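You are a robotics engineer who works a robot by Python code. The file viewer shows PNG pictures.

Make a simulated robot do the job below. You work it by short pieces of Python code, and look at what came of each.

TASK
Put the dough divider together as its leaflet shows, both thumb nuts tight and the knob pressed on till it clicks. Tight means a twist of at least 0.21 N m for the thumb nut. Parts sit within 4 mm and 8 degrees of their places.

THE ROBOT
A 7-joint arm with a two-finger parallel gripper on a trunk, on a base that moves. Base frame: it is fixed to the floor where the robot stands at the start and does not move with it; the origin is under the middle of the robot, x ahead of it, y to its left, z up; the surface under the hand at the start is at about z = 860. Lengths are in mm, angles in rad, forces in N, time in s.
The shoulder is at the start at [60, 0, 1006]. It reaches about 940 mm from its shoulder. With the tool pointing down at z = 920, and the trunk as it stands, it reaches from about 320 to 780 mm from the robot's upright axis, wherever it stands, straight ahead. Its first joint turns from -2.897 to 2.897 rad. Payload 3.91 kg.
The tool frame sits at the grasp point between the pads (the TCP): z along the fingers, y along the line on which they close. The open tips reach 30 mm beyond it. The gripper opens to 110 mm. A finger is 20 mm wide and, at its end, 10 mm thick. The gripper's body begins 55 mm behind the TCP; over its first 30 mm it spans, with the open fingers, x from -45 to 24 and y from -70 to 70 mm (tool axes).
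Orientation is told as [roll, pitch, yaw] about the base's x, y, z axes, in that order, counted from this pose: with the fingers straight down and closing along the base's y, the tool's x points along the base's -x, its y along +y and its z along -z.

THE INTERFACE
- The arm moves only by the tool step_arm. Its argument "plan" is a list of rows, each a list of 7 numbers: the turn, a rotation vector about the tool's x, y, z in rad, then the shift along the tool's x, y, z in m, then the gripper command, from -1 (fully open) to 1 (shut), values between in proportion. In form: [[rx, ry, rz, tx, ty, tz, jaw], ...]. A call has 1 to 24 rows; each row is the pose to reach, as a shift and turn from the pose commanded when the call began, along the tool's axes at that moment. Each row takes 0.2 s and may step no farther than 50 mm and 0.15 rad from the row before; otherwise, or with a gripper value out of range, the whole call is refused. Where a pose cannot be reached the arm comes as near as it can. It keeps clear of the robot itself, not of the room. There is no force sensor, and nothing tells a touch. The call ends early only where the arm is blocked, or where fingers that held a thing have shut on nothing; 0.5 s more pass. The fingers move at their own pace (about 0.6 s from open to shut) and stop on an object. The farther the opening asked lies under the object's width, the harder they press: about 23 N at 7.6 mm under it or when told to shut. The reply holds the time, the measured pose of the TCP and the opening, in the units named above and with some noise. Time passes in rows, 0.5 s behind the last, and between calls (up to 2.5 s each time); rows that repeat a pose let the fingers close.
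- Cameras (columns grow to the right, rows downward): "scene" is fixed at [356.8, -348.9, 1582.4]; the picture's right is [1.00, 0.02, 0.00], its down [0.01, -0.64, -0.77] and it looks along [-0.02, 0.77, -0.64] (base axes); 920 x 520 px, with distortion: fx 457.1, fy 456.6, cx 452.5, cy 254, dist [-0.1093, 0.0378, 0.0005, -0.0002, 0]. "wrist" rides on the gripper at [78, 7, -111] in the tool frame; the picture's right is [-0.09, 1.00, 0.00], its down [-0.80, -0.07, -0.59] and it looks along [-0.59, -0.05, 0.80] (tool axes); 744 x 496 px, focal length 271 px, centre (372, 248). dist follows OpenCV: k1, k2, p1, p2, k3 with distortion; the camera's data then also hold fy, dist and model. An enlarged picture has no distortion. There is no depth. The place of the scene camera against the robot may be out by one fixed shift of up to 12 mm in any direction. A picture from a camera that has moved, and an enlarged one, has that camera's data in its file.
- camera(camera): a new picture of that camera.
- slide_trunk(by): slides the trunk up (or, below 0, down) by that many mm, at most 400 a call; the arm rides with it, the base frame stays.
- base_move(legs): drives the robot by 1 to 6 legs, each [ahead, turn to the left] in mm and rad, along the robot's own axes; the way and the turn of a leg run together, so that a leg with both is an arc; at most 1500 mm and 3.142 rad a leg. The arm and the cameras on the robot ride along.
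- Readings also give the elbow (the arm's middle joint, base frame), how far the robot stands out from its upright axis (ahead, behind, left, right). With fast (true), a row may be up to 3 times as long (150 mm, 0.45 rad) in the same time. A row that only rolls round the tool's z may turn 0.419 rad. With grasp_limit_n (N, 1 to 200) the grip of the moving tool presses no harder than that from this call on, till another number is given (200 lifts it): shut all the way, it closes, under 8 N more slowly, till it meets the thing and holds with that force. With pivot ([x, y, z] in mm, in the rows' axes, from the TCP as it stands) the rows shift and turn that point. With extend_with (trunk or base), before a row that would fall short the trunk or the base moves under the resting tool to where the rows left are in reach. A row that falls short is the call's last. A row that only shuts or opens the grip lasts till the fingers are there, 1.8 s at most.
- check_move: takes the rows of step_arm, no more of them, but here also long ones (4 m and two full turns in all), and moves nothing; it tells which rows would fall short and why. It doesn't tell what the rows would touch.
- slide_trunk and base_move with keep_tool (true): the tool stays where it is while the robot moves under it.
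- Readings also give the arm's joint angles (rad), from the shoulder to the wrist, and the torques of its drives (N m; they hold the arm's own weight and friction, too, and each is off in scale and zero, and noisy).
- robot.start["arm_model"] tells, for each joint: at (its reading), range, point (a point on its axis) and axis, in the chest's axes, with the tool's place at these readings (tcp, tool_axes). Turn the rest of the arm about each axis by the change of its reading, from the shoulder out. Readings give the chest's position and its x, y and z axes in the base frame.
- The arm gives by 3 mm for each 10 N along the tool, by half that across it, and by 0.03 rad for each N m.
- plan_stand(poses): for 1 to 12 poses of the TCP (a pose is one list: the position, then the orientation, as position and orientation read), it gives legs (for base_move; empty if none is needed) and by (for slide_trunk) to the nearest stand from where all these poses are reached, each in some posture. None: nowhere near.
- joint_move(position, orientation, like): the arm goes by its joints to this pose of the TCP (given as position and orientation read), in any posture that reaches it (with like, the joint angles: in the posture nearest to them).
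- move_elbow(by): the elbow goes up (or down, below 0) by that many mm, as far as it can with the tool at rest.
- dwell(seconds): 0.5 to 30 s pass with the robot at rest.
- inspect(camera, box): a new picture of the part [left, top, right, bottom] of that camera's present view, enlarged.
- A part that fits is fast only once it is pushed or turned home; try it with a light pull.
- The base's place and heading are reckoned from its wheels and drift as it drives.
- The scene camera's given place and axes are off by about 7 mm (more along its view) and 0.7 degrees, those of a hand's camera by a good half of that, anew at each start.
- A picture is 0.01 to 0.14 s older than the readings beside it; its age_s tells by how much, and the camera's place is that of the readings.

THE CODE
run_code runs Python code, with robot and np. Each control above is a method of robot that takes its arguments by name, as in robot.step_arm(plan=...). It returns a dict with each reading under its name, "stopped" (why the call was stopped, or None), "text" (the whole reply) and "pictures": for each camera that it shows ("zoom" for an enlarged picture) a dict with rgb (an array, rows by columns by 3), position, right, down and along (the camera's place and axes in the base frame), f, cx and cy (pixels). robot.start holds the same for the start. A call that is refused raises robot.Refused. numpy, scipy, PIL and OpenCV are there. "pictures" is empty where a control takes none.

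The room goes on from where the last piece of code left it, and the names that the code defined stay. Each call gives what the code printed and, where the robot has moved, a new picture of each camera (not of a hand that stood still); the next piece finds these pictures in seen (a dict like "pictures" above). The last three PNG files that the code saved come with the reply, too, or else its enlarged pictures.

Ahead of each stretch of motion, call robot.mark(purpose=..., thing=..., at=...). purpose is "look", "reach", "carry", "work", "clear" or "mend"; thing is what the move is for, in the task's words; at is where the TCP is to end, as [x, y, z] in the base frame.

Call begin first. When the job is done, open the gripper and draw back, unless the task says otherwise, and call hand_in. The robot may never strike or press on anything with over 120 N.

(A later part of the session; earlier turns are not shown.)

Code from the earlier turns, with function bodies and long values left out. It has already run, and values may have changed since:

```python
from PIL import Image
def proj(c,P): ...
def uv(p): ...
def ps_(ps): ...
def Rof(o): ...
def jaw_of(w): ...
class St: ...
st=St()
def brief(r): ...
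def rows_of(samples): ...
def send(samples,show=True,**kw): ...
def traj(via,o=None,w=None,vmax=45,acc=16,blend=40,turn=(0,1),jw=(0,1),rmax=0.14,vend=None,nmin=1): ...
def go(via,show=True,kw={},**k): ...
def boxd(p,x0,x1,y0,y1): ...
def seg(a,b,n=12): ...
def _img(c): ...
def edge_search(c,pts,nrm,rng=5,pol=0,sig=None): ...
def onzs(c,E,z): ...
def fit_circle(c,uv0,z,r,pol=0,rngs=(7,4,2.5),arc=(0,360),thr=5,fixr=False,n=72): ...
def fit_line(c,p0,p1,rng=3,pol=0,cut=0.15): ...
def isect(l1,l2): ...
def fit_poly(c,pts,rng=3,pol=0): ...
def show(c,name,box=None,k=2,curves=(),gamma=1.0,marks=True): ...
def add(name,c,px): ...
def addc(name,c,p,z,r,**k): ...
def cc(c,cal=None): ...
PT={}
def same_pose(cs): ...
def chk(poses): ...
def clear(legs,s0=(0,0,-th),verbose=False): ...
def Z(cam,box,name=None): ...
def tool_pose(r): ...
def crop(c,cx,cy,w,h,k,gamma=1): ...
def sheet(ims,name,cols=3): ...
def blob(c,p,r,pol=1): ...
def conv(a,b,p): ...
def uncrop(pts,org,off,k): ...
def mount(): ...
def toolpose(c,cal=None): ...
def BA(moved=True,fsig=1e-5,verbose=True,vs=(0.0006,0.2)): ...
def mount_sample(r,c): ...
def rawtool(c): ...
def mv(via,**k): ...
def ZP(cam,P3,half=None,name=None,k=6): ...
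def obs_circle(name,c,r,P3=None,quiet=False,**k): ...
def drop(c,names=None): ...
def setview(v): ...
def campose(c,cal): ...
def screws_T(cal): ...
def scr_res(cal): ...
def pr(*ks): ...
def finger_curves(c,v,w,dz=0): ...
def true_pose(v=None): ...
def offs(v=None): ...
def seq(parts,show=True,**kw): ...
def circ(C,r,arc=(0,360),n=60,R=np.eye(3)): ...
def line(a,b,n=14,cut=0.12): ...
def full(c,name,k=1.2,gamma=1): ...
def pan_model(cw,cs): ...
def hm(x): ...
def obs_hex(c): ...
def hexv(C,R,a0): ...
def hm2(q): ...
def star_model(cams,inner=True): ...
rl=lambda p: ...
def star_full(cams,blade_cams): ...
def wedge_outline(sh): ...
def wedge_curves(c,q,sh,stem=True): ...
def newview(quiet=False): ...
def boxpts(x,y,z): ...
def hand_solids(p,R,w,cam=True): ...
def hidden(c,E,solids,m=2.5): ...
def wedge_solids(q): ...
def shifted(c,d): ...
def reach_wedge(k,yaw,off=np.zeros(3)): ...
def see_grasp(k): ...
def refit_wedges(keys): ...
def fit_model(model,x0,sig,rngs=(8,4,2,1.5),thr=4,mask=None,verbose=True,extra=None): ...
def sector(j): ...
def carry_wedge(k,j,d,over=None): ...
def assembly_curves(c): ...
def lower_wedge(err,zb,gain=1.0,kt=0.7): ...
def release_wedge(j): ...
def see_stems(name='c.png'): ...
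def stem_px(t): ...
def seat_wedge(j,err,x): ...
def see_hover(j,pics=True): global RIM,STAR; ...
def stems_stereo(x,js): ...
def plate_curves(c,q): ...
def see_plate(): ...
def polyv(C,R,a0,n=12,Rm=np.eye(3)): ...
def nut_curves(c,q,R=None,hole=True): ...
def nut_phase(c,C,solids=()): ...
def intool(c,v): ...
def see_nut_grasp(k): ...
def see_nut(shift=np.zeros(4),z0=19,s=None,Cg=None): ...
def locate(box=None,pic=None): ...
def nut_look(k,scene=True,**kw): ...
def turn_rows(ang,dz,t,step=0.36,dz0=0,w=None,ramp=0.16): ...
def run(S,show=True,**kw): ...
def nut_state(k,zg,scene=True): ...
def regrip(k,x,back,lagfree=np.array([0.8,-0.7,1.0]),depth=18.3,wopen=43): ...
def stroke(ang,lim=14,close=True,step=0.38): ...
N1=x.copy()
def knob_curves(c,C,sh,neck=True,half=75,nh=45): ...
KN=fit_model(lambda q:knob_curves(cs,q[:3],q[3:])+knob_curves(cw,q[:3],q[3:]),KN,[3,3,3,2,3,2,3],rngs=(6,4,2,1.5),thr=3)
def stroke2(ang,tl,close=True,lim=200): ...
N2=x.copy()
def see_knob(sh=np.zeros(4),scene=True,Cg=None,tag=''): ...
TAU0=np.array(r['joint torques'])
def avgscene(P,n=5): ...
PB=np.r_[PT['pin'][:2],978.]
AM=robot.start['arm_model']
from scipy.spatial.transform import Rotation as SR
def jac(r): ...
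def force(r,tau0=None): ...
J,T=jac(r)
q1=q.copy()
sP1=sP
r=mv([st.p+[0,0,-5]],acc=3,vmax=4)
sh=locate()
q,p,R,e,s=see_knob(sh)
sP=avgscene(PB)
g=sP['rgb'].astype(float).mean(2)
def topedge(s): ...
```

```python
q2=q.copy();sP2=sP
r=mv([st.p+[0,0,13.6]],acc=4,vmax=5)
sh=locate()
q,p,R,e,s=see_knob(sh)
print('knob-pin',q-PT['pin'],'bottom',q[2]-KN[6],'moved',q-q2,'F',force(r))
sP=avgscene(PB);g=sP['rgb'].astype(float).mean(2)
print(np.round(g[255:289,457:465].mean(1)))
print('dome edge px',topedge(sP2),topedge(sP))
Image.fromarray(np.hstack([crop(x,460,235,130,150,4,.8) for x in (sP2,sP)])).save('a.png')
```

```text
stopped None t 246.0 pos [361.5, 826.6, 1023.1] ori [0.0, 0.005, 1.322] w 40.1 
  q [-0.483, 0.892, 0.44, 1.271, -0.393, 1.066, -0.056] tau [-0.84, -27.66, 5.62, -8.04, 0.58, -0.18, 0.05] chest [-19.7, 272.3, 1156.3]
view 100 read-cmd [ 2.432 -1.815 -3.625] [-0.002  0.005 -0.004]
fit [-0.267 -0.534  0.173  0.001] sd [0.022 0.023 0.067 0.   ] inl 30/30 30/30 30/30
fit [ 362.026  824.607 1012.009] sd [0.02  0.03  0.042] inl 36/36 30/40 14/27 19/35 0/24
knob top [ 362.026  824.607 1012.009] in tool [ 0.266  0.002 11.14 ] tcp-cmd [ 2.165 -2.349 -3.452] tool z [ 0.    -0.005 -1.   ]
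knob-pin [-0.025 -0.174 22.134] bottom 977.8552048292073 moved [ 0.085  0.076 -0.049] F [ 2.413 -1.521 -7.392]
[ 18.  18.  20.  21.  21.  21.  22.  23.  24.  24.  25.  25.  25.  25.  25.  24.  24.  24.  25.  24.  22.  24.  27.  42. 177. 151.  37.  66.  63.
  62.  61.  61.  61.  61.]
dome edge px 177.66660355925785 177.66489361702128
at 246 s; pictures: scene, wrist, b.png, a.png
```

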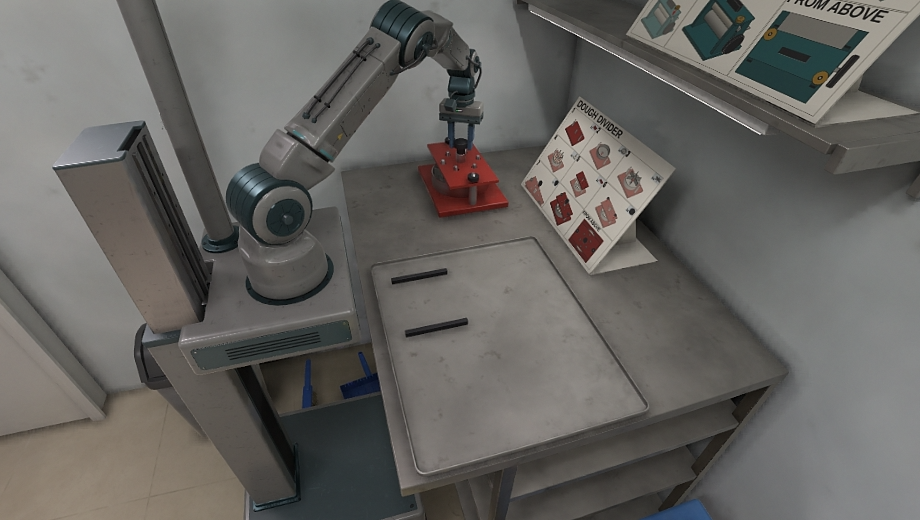

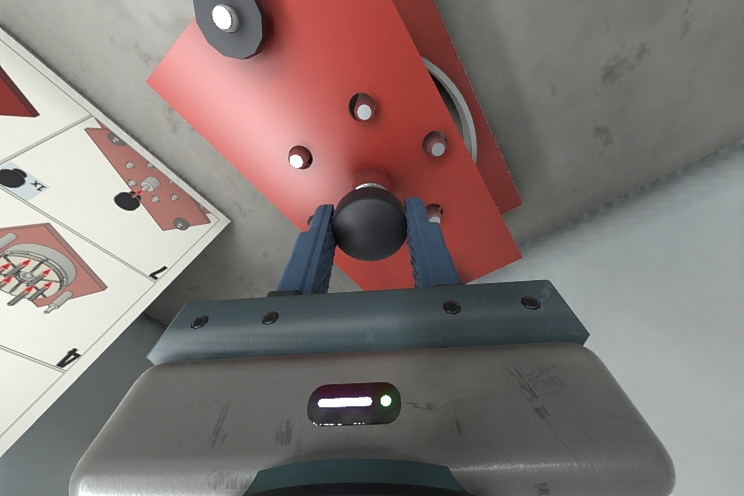

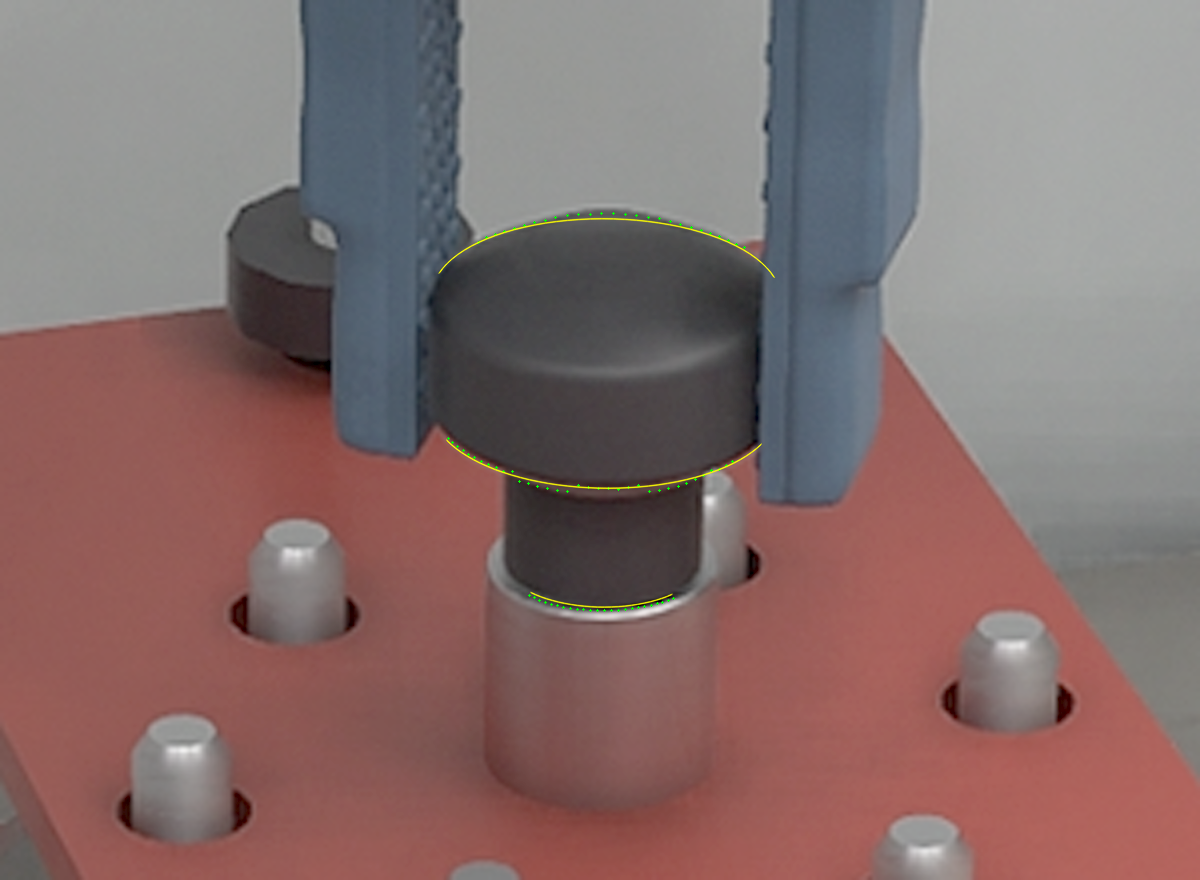

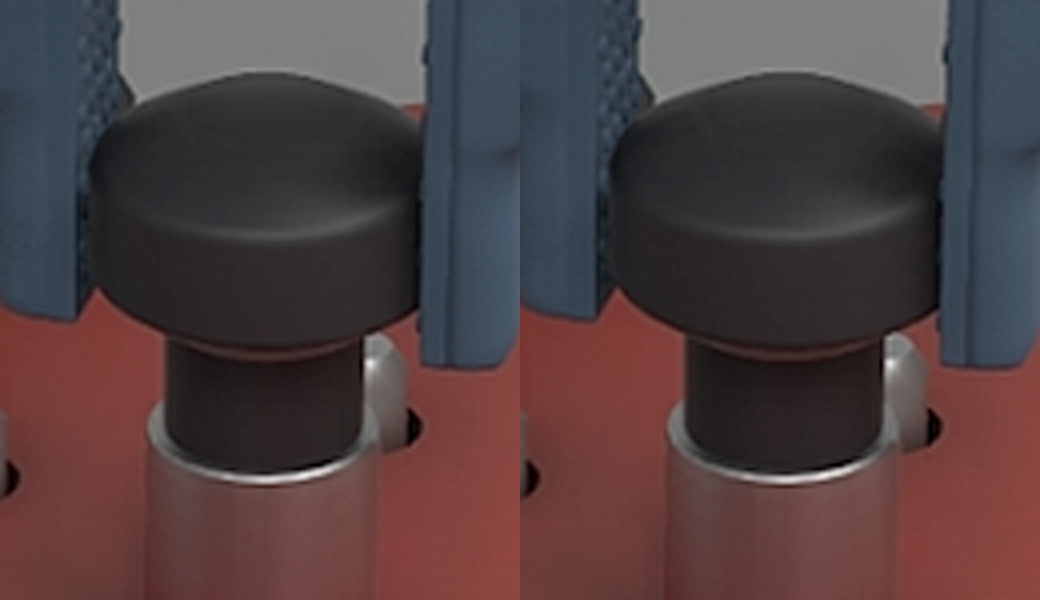

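```python
E_=st.p+[-8,-22,125]
print(chk([[*E_,st.o[2]]]))
robot.mark(purpose='clear',thing='knob',at=rl(E_))
r=seq([dict(w=62),dict(via=[st.p+[0,0,55],E_],w=100,blend=[20],acc=14)])
Wv=newview()
sF=avgscene(PB);print('dome edge px',topedge(sF))
s=avgscene(np.r_[PT['pin'][:2],935.]);full(s,'a.png',k=1.4,gamma=.8)
cw=cc(Wv);E=proj(cw,np.array([PT['stud_f'],PT['pin'],PT['stud_n']]));print(E)
e=Z('wrist',[220,10,520,260]);full(e,'b.png',k=1.5,gamma=.8)
```

```text
[np.float64(351.92473719432223), np.float64(805.2714274215363), np.float64(1151.6), np.float64(1.3264502315156905)] every row is in reach
None
stopped None t 248.1 pos [353.8, 804.1, 1153.0] ori [-0.005, -0.001, 1.323] w 100.4 
  q [-0.445, 0.696, 0.48, 1.248, -0.319, 1.267, -0.105] tau [0.83, -20.77, 3.0, -6.58, 0.04, 0.11, 0.09] chest [-20.2, 272.0, 1156.6]
view 101 read-cmd [ 2.242 -1.842  0.817] [-0.004 -0.001 -0.003]
dome edge px 177.65328970031004
[[423.245 236.319]
 [371.185 170.373]
 [295.114  63.007]]
at 248 s; pictures: scene, wrist, a.png, b.png
```

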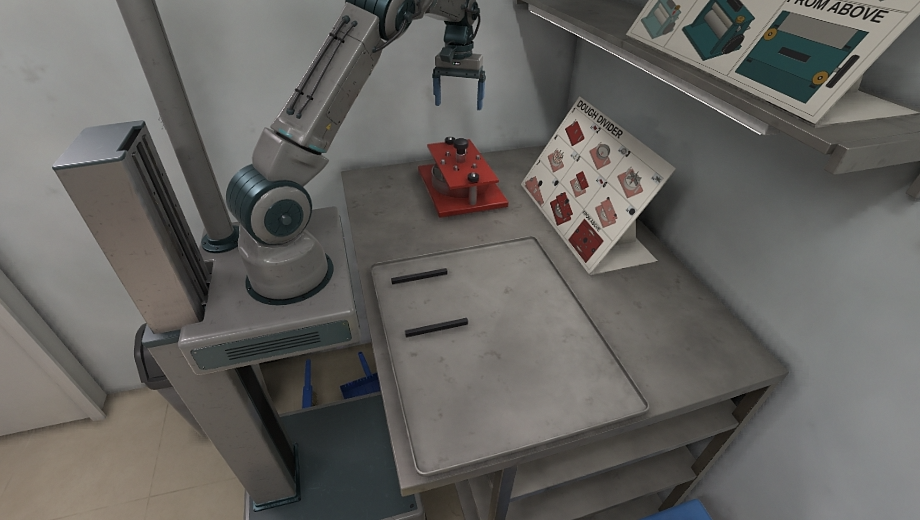

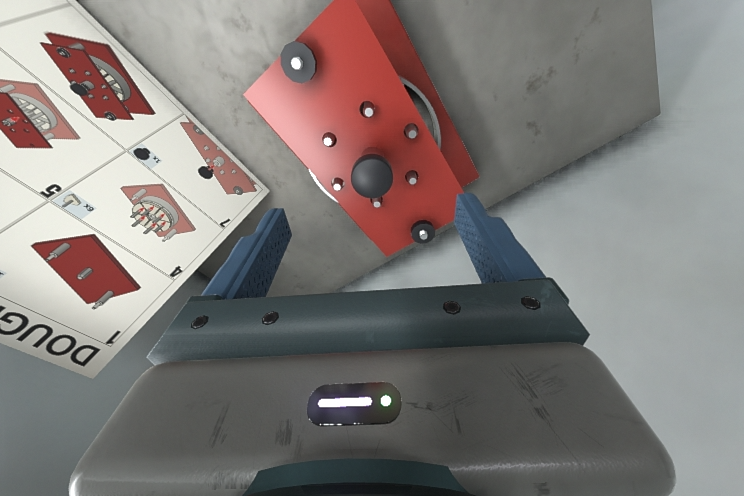

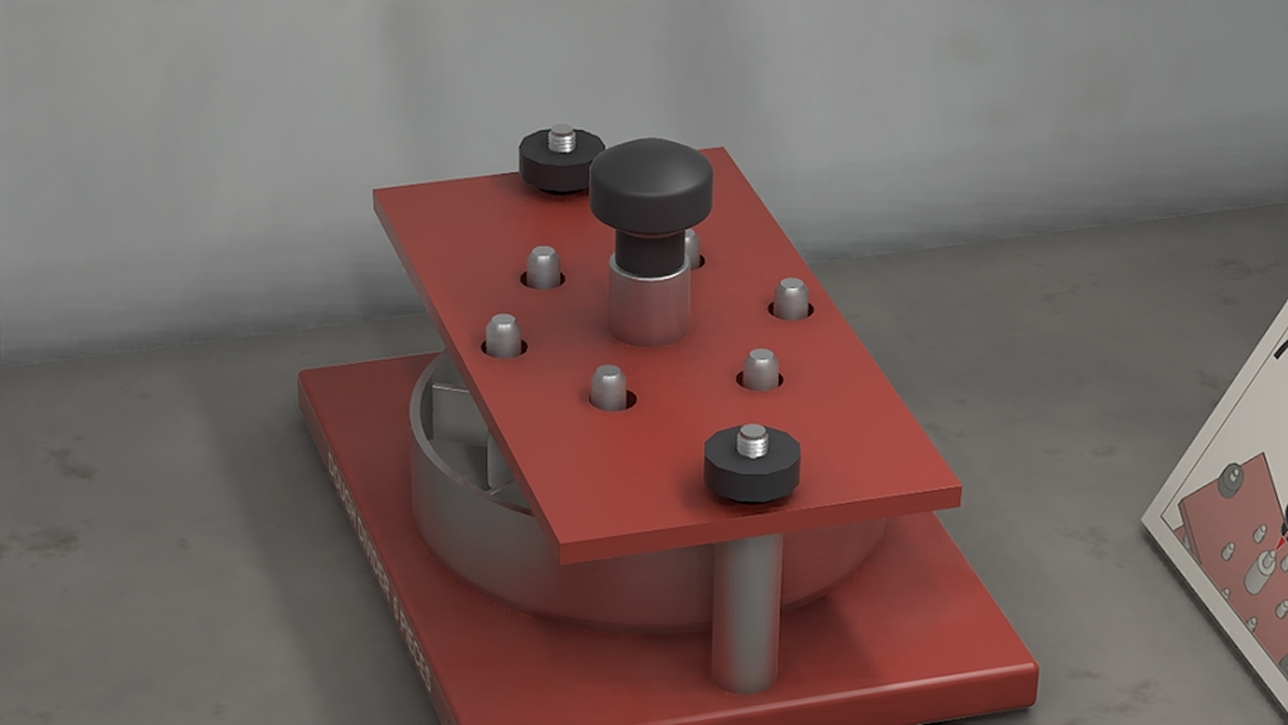

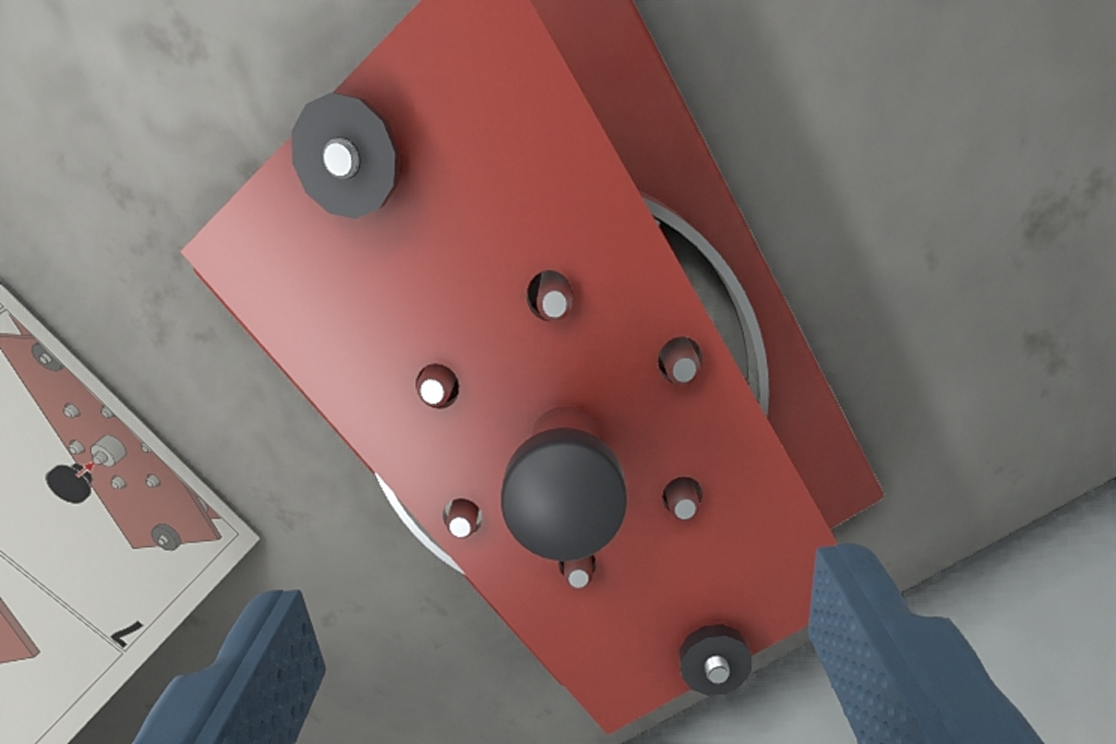

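```python
for k,N in (('stud_n',N1),('stud_f',N2)):
    s=avgscene(PT[k]);cs=cc(s)
    print(k,fit_model(lambda q:nut_curves(cs,np.r_[PT[k][:2],q,0,0],hole=False),N[4:6],[1,.1],rngs=(2,1.5),thr=2.5,verbose=False),N[4:6])
sh=locate()
for k,N in (('stud_n',N1),('stud_f',N2)):
    e=ZP('wrist',PT[k]);ce=shifted(cc(e),sh)
    print(k,fit_model(lambda q:nut_curves(ce,np.r_[q,0,0],hole=False),np.r_[PT[k][:2],N[4:6]],[1,1,.3,.1],rngs=(3,2,1.5),thr=2.5,verbose=False),N[4:6])
e=Z('wrist',[0,10,210,150]);Image.fromarray(e['rgb']).rotate(180).save('a.png')
s=Z('scene',[500,90,700,280]);Image.fromarray(s['rgb']).save('b.png')
now=robot.camera(camera='scene')['pictures']['scene']['rgb']
Image.fromarray(np.vstack([robot.start['pictures']['scene']['rgb'],now])).save('c.png')
```

```text
stud_n [966.756   0.002] [966.864   0.028]
stud_f [966.742   0.305] [966.888   0.328]
view 101 read-cmd [ 2.242 -1.842  0.817] [-0.004 -0.001 -0.003]
fit [ 0.296 -0.626  0.158  0.   ] sd [0.027 0.028 0.074 0.   ] inl 30/30 30/30 30/30 30/30 30/30 30/30
stud_n [395.549 714.906 966.265  -0.002] [966.864   0.028]
stud_f [329.72  936.149 966.257   0.309] [966.888   0.328]
at 248 s; pictures: a.png, b.png, c.png
```

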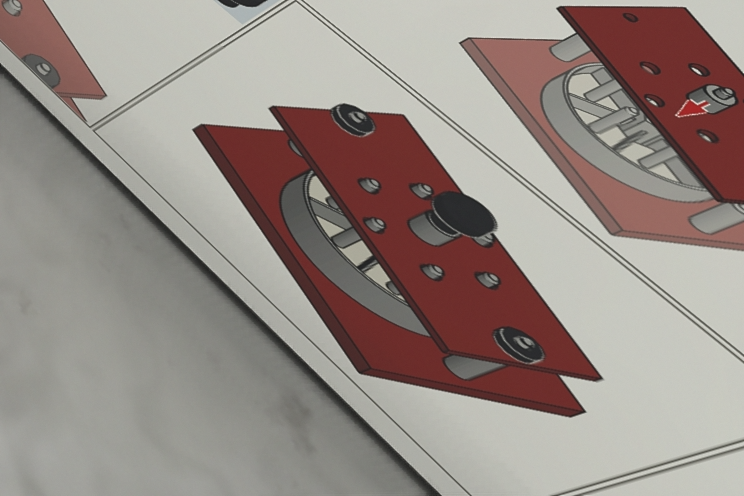

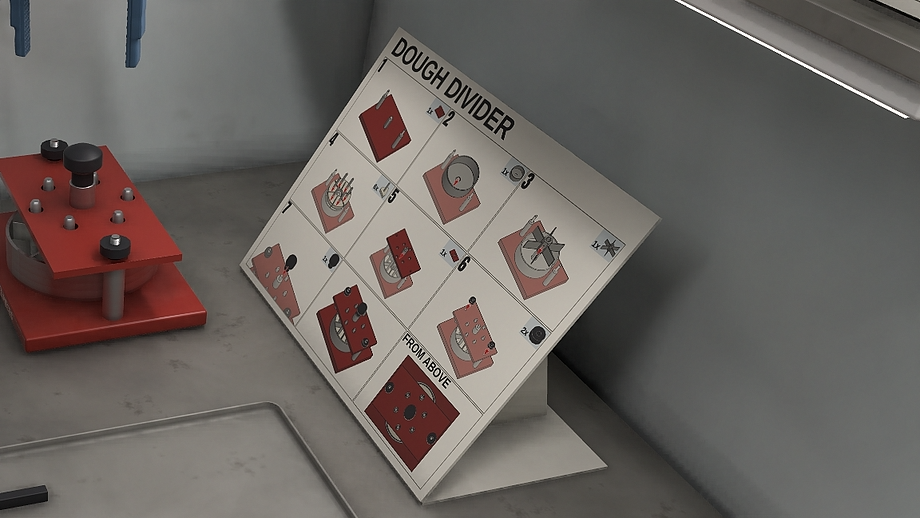

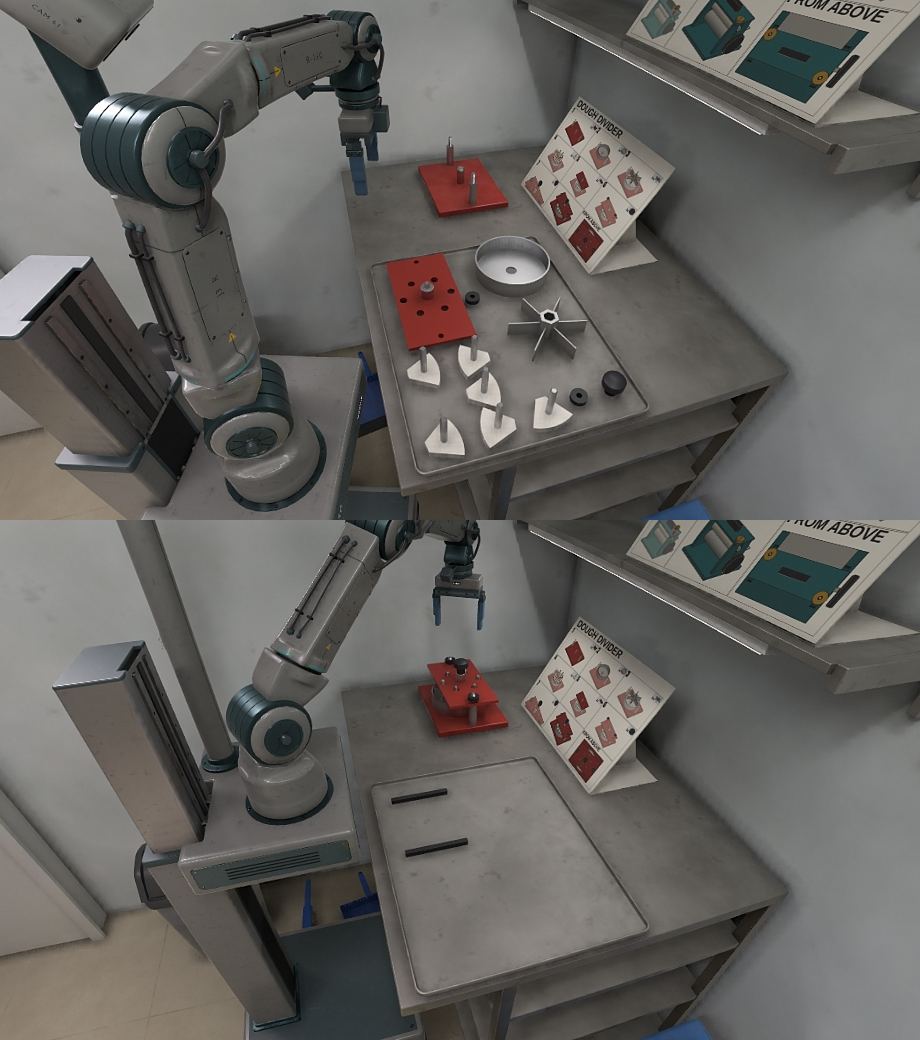

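Request:
hand_in()

```text
Handed in.
```

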